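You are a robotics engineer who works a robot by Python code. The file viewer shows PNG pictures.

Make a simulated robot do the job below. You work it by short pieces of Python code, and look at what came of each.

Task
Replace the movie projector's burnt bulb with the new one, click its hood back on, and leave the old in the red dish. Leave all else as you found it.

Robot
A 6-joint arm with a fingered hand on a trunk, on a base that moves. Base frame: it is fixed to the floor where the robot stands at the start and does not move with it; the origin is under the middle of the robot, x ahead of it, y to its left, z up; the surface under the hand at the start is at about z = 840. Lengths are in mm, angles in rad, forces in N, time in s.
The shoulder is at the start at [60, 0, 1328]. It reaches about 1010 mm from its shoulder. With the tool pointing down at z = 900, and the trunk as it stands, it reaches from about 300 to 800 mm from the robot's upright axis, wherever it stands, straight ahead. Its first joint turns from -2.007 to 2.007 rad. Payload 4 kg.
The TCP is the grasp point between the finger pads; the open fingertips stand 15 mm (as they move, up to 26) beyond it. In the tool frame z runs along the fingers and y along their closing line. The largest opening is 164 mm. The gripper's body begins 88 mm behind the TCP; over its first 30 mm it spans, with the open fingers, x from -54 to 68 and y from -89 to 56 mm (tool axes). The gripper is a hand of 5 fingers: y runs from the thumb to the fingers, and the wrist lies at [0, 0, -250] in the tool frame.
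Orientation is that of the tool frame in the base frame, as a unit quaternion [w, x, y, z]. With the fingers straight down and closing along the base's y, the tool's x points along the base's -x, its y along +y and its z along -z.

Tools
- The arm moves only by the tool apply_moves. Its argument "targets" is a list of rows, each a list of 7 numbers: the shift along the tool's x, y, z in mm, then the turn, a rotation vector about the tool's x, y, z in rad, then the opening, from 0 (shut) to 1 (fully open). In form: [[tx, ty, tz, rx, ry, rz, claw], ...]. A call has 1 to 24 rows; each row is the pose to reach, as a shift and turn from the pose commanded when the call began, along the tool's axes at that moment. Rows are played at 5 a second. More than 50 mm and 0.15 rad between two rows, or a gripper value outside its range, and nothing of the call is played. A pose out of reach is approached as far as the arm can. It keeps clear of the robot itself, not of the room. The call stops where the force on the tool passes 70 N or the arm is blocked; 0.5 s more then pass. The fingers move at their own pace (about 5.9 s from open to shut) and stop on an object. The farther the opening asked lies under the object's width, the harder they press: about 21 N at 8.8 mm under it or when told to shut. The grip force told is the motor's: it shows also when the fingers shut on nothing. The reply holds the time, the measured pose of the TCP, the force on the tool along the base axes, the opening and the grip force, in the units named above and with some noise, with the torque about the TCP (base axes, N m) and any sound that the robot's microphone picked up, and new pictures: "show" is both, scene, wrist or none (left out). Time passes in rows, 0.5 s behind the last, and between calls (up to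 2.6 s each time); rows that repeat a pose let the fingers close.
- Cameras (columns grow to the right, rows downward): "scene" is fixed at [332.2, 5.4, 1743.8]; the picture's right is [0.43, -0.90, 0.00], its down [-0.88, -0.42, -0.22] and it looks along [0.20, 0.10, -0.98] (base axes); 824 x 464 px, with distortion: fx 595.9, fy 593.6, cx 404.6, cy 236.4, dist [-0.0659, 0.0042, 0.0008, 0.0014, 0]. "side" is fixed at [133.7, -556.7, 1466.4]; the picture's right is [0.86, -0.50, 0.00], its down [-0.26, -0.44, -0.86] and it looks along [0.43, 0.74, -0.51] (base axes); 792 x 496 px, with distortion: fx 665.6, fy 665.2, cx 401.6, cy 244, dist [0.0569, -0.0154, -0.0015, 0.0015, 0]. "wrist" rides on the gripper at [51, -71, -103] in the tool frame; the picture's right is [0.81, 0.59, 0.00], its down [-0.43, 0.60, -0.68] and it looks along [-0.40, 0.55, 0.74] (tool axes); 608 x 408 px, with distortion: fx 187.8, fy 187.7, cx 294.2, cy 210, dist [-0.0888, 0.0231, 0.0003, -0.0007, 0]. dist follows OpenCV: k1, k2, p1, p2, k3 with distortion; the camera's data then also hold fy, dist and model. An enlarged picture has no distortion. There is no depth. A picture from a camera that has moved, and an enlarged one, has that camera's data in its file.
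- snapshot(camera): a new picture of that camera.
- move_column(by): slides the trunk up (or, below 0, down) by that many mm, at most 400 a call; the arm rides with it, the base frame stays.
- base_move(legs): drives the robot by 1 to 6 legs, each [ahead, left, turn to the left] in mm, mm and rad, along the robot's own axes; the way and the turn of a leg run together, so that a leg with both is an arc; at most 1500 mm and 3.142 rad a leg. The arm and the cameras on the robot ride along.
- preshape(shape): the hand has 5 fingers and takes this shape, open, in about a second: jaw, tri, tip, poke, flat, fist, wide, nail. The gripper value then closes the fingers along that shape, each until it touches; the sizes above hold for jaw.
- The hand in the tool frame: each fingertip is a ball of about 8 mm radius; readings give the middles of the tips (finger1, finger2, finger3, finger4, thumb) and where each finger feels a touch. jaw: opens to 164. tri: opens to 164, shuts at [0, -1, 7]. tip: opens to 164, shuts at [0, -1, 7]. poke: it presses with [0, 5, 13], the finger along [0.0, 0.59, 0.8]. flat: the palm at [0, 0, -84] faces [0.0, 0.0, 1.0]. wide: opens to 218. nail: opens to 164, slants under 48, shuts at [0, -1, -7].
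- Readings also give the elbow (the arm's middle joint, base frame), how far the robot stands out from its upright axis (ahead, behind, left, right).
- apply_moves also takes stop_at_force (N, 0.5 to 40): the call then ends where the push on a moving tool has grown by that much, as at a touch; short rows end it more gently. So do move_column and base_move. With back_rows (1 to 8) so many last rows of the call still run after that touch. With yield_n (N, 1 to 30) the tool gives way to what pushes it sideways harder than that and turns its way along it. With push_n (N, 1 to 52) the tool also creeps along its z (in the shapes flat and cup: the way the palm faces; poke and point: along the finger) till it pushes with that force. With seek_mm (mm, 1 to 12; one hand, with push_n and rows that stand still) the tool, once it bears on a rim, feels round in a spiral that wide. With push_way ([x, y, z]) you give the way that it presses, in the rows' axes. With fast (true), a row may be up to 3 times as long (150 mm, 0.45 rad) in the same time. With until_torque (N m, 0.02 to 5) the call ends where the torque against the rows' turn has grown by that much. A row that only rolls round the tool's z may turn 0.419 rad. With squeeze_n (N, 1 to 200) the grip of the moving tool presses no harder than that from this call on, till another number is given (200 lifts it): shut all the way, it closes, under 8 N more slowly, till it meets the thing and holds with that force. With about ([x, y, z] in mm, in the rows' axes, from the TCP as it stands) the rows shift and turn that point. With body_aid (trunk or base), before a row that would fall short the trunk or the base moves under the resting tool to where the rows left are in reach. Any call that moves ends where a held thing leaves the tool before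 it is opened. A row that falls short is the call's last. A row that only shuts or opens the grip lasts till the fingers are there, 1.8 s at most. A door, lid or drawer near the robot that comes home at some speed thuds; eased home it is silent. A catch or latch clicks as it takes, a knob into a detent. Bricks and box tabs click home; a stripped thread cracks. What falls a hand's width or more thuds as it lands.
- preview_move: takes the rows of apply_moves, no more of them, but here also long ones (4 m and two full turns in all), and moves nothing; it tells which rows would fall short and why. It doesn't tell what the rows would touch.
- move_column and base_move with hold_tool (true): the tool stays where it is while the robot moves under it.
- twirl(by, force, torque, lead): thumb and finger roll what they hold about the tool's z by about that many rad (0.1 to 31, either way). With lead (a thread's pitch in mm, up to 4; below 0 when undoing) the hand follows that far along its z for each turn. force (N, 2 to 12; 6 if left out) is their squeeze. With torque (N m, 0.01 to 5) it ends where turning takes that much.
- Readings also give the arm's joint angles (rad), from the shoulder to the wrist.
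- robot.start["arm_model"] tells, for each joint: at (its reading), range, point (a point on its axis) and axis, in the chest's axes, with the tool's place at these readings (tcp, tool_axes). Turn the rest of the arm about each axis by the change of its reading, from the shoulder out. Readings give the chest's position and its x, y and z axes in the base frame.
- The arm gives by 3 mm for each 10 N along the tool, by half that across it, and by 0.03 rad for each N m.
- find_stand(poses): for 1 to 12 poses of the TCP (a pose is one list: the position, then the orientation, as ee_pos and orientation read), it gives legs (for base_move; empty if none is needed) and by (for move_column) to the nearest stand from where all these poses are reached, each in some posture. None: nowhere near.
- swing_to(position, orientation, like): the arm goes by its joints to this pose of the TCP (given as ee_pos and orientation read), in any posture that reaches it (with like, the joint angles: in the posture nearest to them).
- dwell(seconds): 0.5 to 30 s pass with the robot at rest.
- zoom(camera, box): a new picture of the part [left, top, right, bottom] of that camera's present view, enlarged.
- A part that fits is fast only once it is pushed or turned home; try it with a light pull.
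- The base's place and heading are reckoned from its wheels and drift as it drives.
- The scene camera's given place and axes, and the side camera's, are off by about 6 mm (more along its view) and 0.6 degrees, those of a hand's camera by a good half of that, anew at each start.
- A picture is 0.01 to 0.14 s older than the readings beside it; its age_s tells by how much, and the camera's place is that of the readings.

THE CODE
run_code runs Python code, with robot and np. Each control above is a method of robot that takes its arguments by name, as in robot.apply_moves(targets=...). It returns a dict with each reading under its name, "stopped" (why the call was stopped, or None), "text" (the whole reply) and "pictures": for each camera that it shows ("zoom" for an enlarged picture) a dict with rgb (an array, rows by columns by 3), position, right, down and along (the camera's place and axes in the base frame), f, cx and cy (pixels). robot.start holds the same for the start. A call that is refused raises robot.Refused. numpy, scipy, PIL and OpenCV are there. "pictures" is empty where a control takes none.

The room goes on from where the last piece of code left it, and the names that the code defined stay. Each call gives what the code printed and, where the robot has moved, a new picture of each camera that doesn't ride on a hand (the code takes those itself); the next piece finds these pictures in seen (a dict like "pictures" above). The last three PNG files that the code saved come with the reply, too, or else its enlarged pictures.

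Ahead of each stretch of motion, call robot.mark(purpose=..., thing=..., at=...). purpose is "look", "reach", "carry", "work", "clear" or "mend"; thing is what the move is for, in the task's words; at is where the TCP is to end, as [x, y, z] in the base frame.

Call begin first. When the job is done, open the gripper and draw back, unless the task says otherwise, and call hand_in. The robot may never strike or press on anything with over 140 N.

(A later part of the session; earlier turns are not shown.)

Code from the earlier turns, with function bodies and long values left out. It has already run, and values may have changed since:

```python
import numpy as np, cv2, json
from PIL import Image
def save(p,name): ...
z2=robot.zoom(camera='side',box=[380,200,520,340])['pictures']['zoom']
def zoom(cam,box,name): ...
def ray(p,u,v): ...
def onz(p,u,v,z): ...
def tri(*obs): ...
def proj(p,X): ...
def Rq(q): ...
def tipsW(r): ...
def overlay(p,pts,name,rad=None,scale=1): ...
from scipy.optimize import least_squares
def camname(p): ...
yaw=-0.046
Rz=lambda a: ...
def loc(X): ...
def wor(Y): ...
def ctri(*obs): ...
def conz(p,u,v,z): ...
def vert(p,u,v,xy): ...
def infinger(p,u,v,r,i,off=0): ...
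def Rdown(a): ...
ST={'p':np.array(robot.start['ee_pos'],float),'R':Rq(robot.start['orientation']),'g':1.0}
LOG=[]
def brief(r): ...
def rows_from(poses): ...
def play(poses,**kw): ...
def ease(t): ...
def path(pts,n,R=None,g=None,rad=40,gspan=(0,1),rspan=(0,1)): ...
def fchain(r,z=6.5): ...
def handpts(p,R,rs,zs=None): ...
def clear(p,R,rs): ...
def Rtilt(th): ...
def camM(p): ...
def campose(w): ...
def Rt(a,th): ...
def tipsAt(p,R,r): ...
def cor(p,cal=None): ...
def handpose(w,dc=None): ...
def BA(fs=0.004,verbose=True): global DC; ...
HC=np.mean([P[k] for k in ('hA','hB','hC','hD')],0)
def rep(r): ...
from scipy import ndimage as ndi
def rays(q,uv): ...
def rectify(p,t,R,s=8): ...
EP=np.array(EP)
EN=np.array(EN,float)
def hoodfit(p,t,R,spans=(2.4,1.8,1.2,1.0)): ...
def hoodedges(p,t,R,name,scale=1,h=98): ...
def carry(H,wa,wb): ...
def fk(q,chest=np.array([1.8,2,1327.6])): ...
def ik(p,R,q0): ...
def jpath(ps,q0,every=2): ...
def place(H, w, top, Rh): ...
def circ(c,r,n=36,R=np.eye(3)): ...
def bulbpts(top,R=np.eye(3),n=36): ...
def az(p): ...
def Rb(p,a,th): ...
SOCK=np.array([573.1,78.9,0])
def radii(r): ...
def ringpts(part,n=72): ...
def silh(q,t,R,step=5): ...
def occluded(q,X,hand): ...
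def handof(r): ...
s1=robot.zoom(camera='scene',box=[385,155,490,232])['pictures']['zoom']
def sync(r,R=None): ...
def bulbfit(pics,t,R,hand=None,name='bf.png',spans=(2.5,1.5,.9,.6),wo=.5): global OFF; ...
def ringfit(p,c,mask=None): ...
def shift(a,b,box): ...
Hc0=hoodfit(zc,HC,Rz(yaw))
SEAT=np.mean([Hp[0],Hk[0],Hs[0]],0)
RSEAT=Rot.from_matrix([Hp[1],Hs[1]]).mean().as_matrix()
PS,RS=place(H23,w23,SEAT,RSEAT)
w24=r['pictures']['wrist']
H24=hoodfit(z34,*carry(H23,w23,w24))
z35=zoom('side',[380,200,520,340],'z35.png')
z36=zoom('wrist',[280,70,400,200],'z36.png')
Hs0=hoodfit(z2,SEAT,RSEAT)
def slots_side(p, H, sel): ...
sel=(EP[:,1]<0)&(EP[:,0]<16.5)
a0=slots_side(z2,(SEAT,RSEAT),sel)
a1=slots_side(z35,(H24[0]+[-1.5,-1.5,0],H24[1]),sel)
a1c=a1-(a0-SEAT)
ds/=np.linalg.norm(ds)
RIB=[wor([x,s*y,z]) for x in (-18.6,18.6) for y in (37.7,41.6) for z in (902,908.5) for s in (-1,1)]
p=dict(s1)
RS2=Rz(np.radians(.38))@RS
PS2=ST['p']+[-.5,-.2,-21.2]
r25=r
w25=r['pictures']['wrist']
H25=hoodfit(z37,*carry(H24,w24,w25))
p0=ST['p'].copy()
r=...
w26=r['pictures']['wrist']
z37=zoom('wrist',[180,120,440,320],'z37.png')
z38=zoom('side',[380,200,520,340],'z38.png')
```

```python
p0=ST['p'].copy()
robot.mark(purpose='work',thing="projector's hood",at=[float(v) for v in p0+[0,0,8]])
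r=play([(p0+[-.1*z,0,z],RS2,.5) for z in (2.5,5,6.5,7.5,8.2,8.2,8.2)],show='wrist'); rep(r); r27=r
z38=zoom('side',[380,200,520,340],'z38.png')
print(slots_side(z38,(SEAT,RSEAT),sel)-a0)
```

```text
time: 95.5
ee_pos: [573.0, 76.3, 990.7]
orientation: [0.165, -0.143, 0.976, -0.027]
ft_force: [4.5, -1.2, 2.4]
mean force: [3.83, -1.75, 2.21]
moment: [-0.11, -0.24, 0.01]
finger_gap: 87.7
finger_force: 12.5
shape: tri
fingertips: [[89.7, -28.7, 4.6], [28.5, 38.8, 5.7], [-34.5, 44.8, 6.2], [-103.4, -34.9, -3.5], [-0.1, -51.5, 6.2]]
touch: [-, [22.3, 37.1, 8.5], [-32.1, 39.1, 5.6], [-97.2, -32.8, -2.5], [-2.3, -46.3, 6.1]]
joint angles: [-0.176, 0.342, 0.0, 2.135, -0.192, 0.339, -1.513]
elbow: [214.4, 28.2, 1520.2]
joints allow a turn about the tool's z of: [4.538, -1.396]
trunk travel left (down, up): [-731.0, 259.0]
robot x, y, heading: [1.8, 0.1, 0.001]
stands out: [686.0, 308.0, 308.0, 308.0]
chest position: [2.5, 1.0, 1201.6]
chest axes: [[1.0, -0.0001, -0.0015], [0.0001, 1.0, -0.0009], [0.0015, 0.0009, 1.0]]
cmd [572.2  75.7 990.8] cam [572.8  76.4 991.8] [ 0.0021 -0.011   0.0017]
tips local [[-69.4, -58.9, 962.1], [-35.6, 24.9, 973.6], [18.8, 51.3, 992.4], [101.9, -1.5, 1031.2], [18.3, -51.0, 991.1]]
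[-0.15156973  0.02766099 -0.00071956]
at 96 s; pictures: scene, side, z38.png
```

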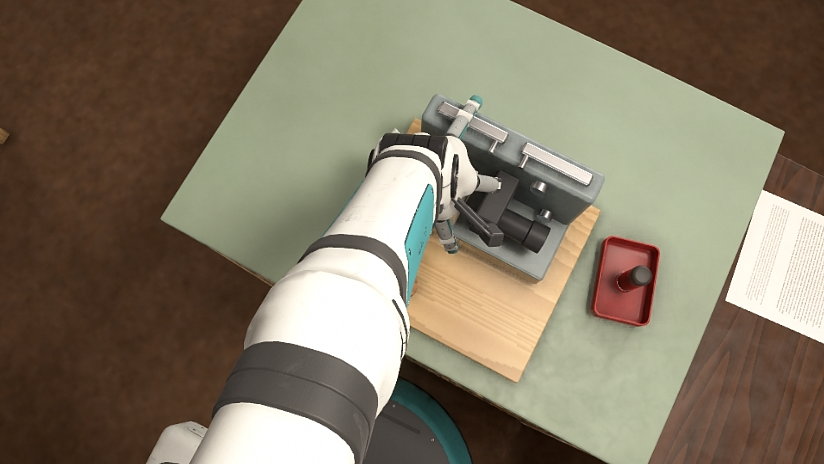

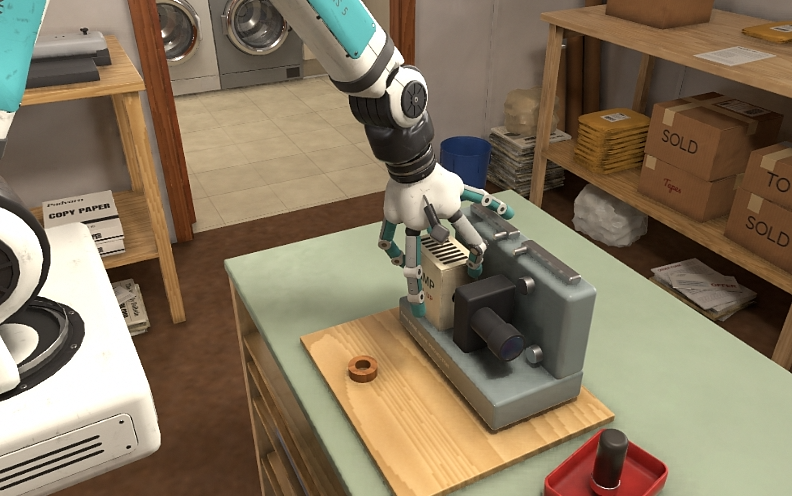

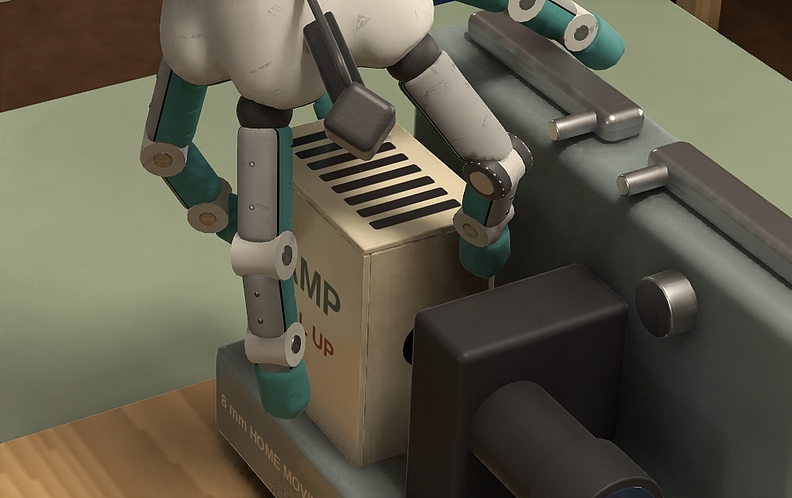

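```python
p0=ST['p'].copy()
r=play([(p0+[.6,-.2,.7],RS2,.5)]+[(p0+[1.1,-.4,1.5],RS2,.5)]*3,show='wrist'); rep(r); r28=r
z38=zoom('side',[380,200,520,340],'z38.png')
e=slots_side(z38,(SEAT,RSEAT),sel)-a0; print(e)
if 'heard' not in r['text'] and np.linalg.norm(e)<.5:
    robot.mark(purpose='clear',thing="projector's hood",at=[500.,0.,1130.])
    r=play([(p0+[1.1,.2,.8],RS2,99/164),(p0+[1.1,1.6,.8],RS2,105/164),(p0+[1.1,2.0,.8],RS2,105/164)],show='wrist'); rep(r); r29=r
    z38=zoom('side',[380,200,520,340],'z38.png'); print(slots_side(z38,(SEAT,RSEAT),sel)-a0)
```

```text
time: 96.4
ee_pos: [573.0, 75.8, 991.0]
orientation: [0.164, -0.144, 0.975, -0.028]
ft_force: [3.3, -0.8, -0.1]
mean force: [2.8, -0.09, -0.18]
moment: [-0.12, -0.19, 0.08]
finger_gap: 87.2
finger_force: 13.0
shape: tri
fingertips: [[89.7, -28.7, 4.6], [26.8, 38.5, 6.4], [-33.4, 44.3, 7.1], [-103.0, -33.8, -3.8], [-0.4, -50.0, 5.4]]
touch: [-, [22.0, 36.9, 7.8], [-31.8, 39.8, 5.9], [-96.8, -32.6, -2.3], [-1.8, -45.1, 5.7]]
joint angles: [-0.175, 0.342, 0.0, 2.133, -0.187, 0.342, -1.524]
elbow: [214.4, 28.2, 1520.2]
joints allow a turn about the tool's z of: [4.538, -1.396]
trunk travel left (down, up): [-731.0, 259.0]
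robot x, y, heading: [1.7, 0.1, 0.001]
stands out: [686.0, 308.0, 308.0, 308.0]
chest position: [2.4, 1.2, 1201.6]
chest axes: [[1.0, 0.0001, -0.0015], [-0.0001, 1.0, -0.0011], [0.0015, 0.0011, 1.0]]
cmd [573.3  75.3 992.3] cam [573.4  74.9 992.4] [ 0.0004 -0.0084  0.0043]
tips local [[-68.7, -60.6, 963.0], [-33.3, 23.6, 974.2], [18.7, 49.0, 991.7], [101.8, -1.7, 1031.5], [18.5, -50.9, 992.5]]
[-0.13330014  0.01145362 -0.00059201]
time: 98.3
ee_pos: [572.9, 77.0, 991.1]
orientation: [0.162, -0.143, 0.976, -0.026]
ft_force: [1.7, -0.4, 0.5]
moment: [-0.01, -0.05, 0.05]
finger_gap: 104.8
finger_force: 0.0
shape: tri
fingertips: [[111.1, -35.7, -9.5], [35.0, 48.2, 6.5], [-35.6, 49.3, 7.0], [-109.8, -36.4, -7.8], [0.2, -60.1, 6.4]]
touch: [-, -, -, [-87.9, -29.2, -20.3], -]
joint angles: [-0.178, 0.347, 0.0, 2.126, -0.176, 0.349, -1.525]
elbow: [215.0, 29.3, 1520.0]
joints allow a turn about the tool's z of: [4.538, -1.396]
trunk travel left (down, up): [-731.0, 259.0]
robot x, y, heading: [1.7, 0.1, 0.001]
stands out: [691.0, 308.0, 308.0, 308.0]
chest position: [2.2, 1.2, 1201.7]
chest axes: [[1.0, 0.0, -0.0013], [0.0, 1.0, -0.0011], [0.0013, 0.0011, 1.0]]
cmd [573.3  77.7 991.6] cam [572.9  77.7 990.7] [ 0.0049 -0.0025  0.0034]
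tips local [[-90.9, -71.5, 968.9], [-44.3, 32.9, 969.3], [18.5, 57.2, 990.4], [107.1, 0.5, 1035.4], [20.9, -57.9, 990.3]]
[-0.11087126  0.00446754 -0.00047636]
at 98 s; pictures: scene, side, z38.png
```

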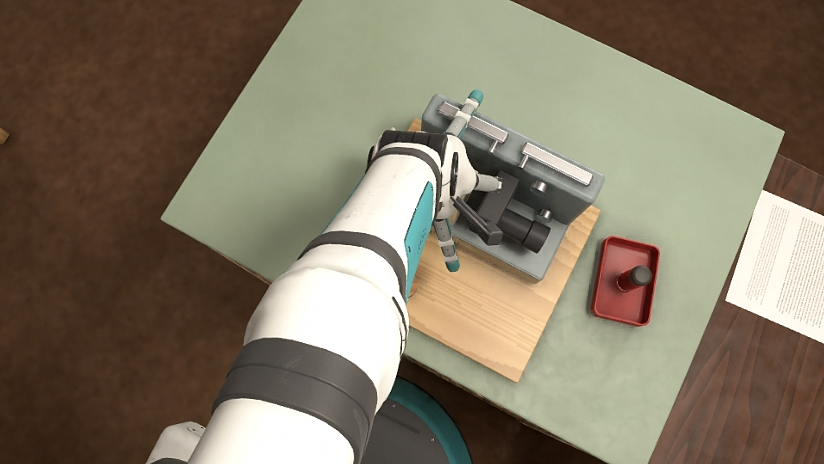

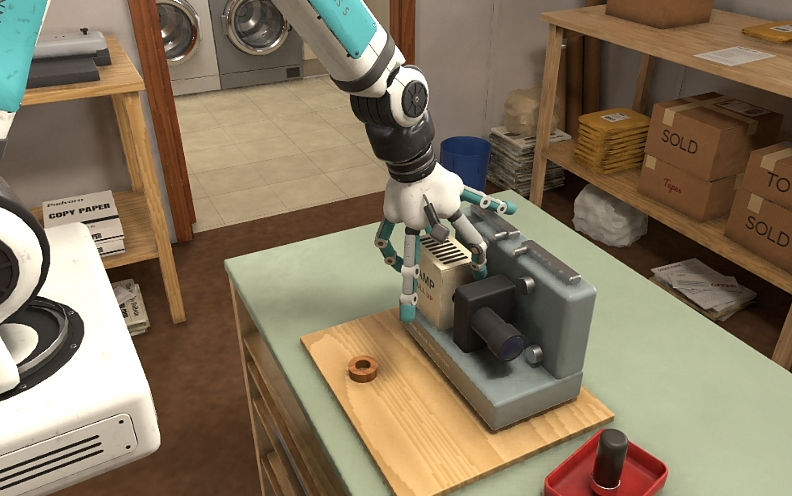

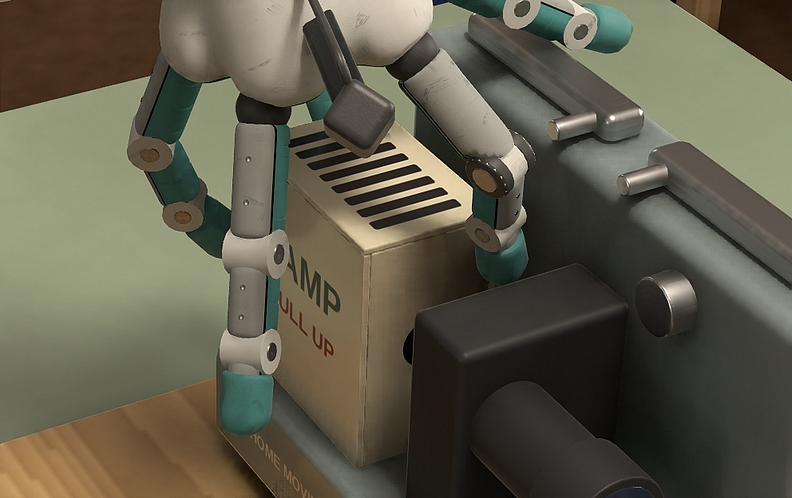

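```python
END=np.array([440,-200,1140.])
ps=path([ST['p']+[-3,0,145],END],18,R=Rz(az(END)-az(SOCK))@Rdown(np.radians(105)),g=1.0,rad=70,rspan=(.3,1),gspan=(.3,.9))
print([min(clear(p,R,[119,g*82+8,g*82+8,119,g*82+8]).values()) for p,R,g in ps])
pv=robot.preview_move(targets=rows_from(ps));print(pv['text'])
if 'every row is in reach' in pv['text']:
    robot.mark(purpose='clear',thing="projector's hood",at=[float(v) for v in END])
    r=play(ps,show='wrist'); rep(r)
    f1=zoom('side',[380,200,520,340],'f1.png'); f2=zoom('scene',[380,120,518,240],'f2.png'); f3=zoom('scene',[570,225,690,335],'f3.png')
    hoodfit(f1,SEAT,RSEAT); print(Hs0[0]); hoodfit(f2,SEAT,RSEAT); print(Hc0[0])
    print([(x['time'],x['heard']) for x in LOG if 'heard' in x])
```

```text
[3.6, 11.9, 18.7, 19.6, 35.2, 62.4, 92.7, 106.5, 107.6, 110.3, 119.2, 128.8, 131.4, 133.2, 134.5, 136.9, 140.1, 141.6]
every row is in reach
fingertips at the last pose, as now bent (base frame): [[321.0, -193.0, 1147.0], [423.0, -143.0, 1131.0], [490.0, -168.0, 1131.0], [527.0, -275.0, 1146.0], [416.0, -256.0, 1131.0]]
time: 102.3
ee_pos: [438.5, -200.9, 1138.8]
orientation: [0.0, 0.189, 0.982, 0.002]
ft_force: [-0.5, 0.5, -0.9]
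moment: [0.03, -0.04, 0.0]
finger_gap: 163.5
finger_force: 0.1
shape: tri
fingertips: [[112.6, -37.1, -10.4], [52.9, 72.9, 7.3], [-53.0, 72.9, 7.0], [-111.6, -35.5, -8.0], [-0.2, -89.5, 7.0]]
joint angles: [0.494, 0.049, 0.0, 2.035, 0.007, 1.059, -1.688]
elbow: [109.3, -28.5, 1552.8]
joints allow a turn about the tool's z of: [4.712, -1.222]
trunk travel left (down, up): [-731.0, 259.0]
robot x, y, heading: [1.7, 0.1, 0.001]
stands out: [541.0, 308.0, 308.0, 308.0]
chest position: [1.2, -0.5, 1202.9]
chest axes: [[1.0, 0.0, -0.0008], [0.0, 1.0, -0.0002], [0.0008, 0.0002, 1.0]]
cmd [ 440. -200. 1140.] cam [ 437.3 -200.1 1138.8] [ 0.0066  0.0008 -0.0029]
tips local [[-241.2, -283.2, 1149.3], [-148.8, -198.6, 1132.1], [-48.7, -233.3, 1132.0], [-28.8, -355.0, 1146.2], [-151.8, -369.5, 1131.3]]
hood top [ 574.21   80.9  1000.79] rot deg [-0.55 -0.67 -1.04] bottom [575.3   79.89 902.8 ] rms 0.59 196
[ 572.20809409   78.35304109 1002.82932867]
hood top [ 572.82   78.92 1002.24] rot deg [-0.22 -0.7  -0.4 ] bottom [574.    78.48 904.25] rms 0.09 336
[ 572.76549401   78.830931   1002.25506723]
[(13.8, 'pop'), (36.7, 'pop'), (64.5, 'snap'), (94.0, 'snap')]
at 102 s; pictures: scene, side, f1.png, f2.png, f3.png
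```

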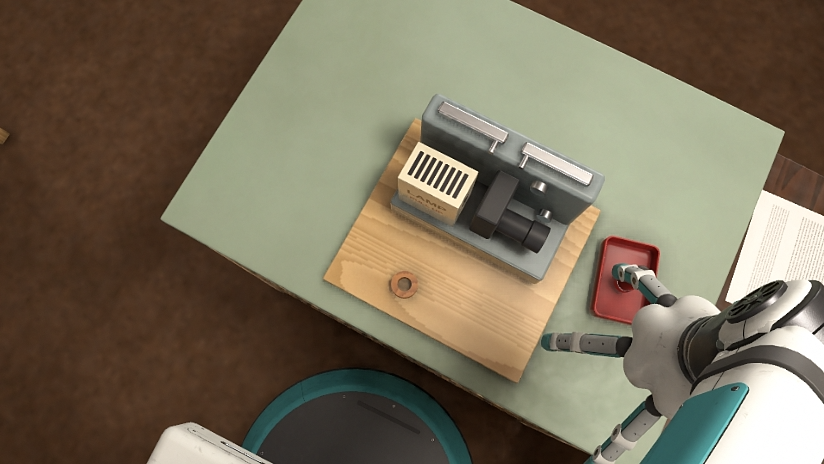

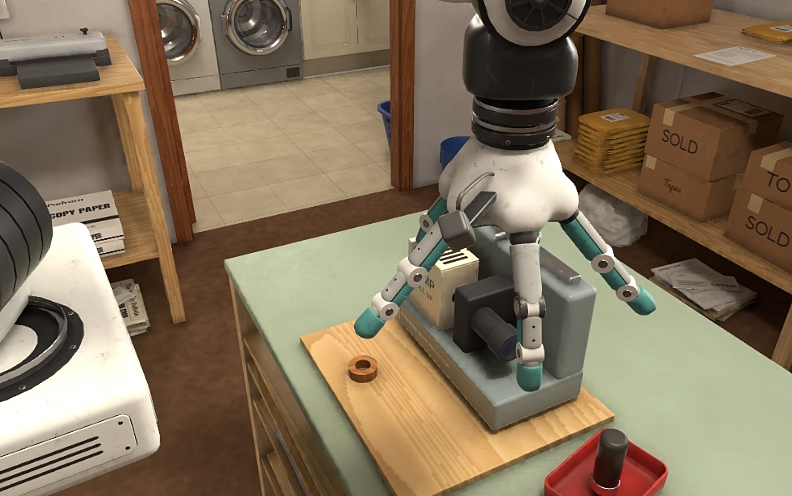

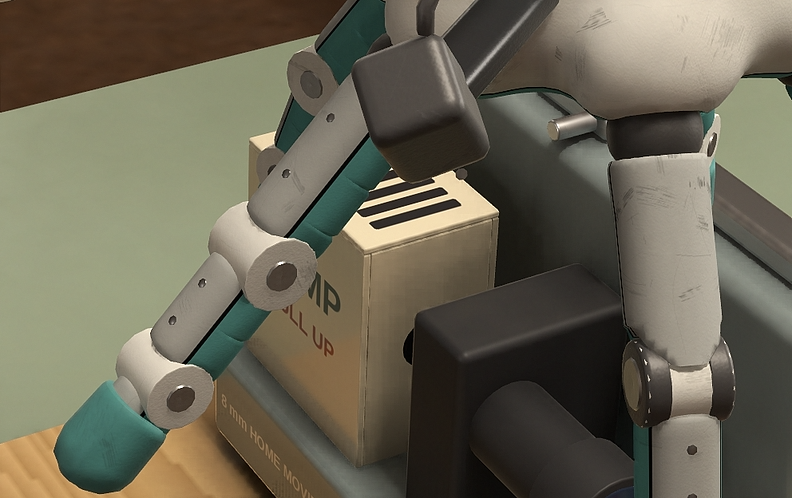

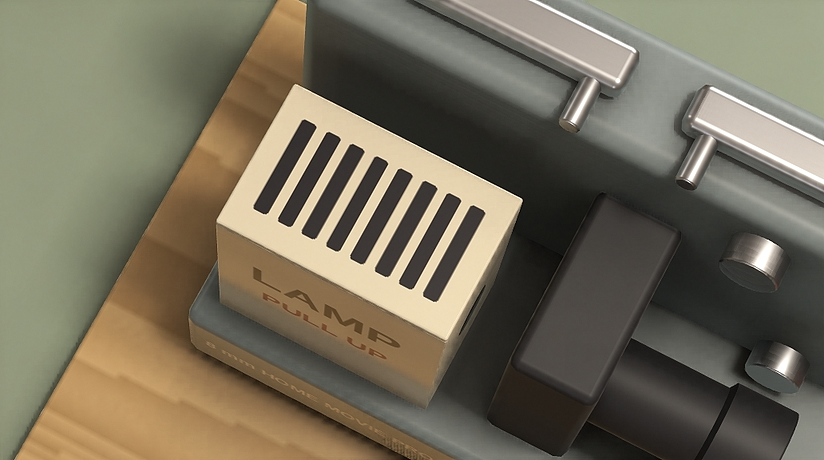

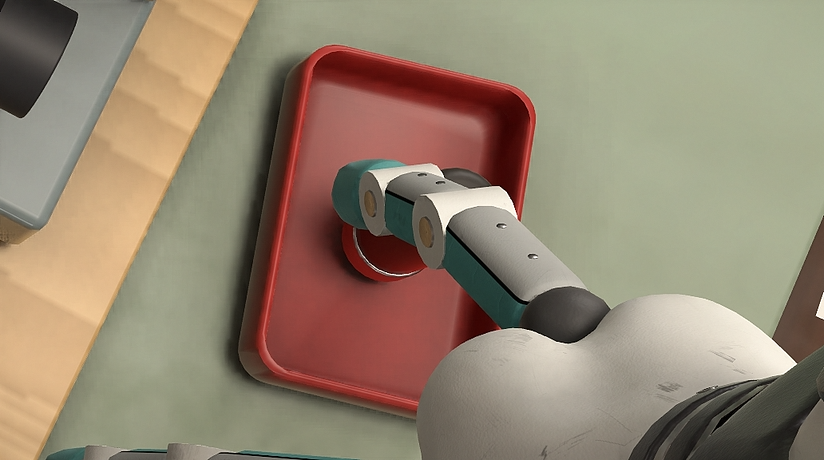

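Request:
hand_in()

```text
Handed in.
```

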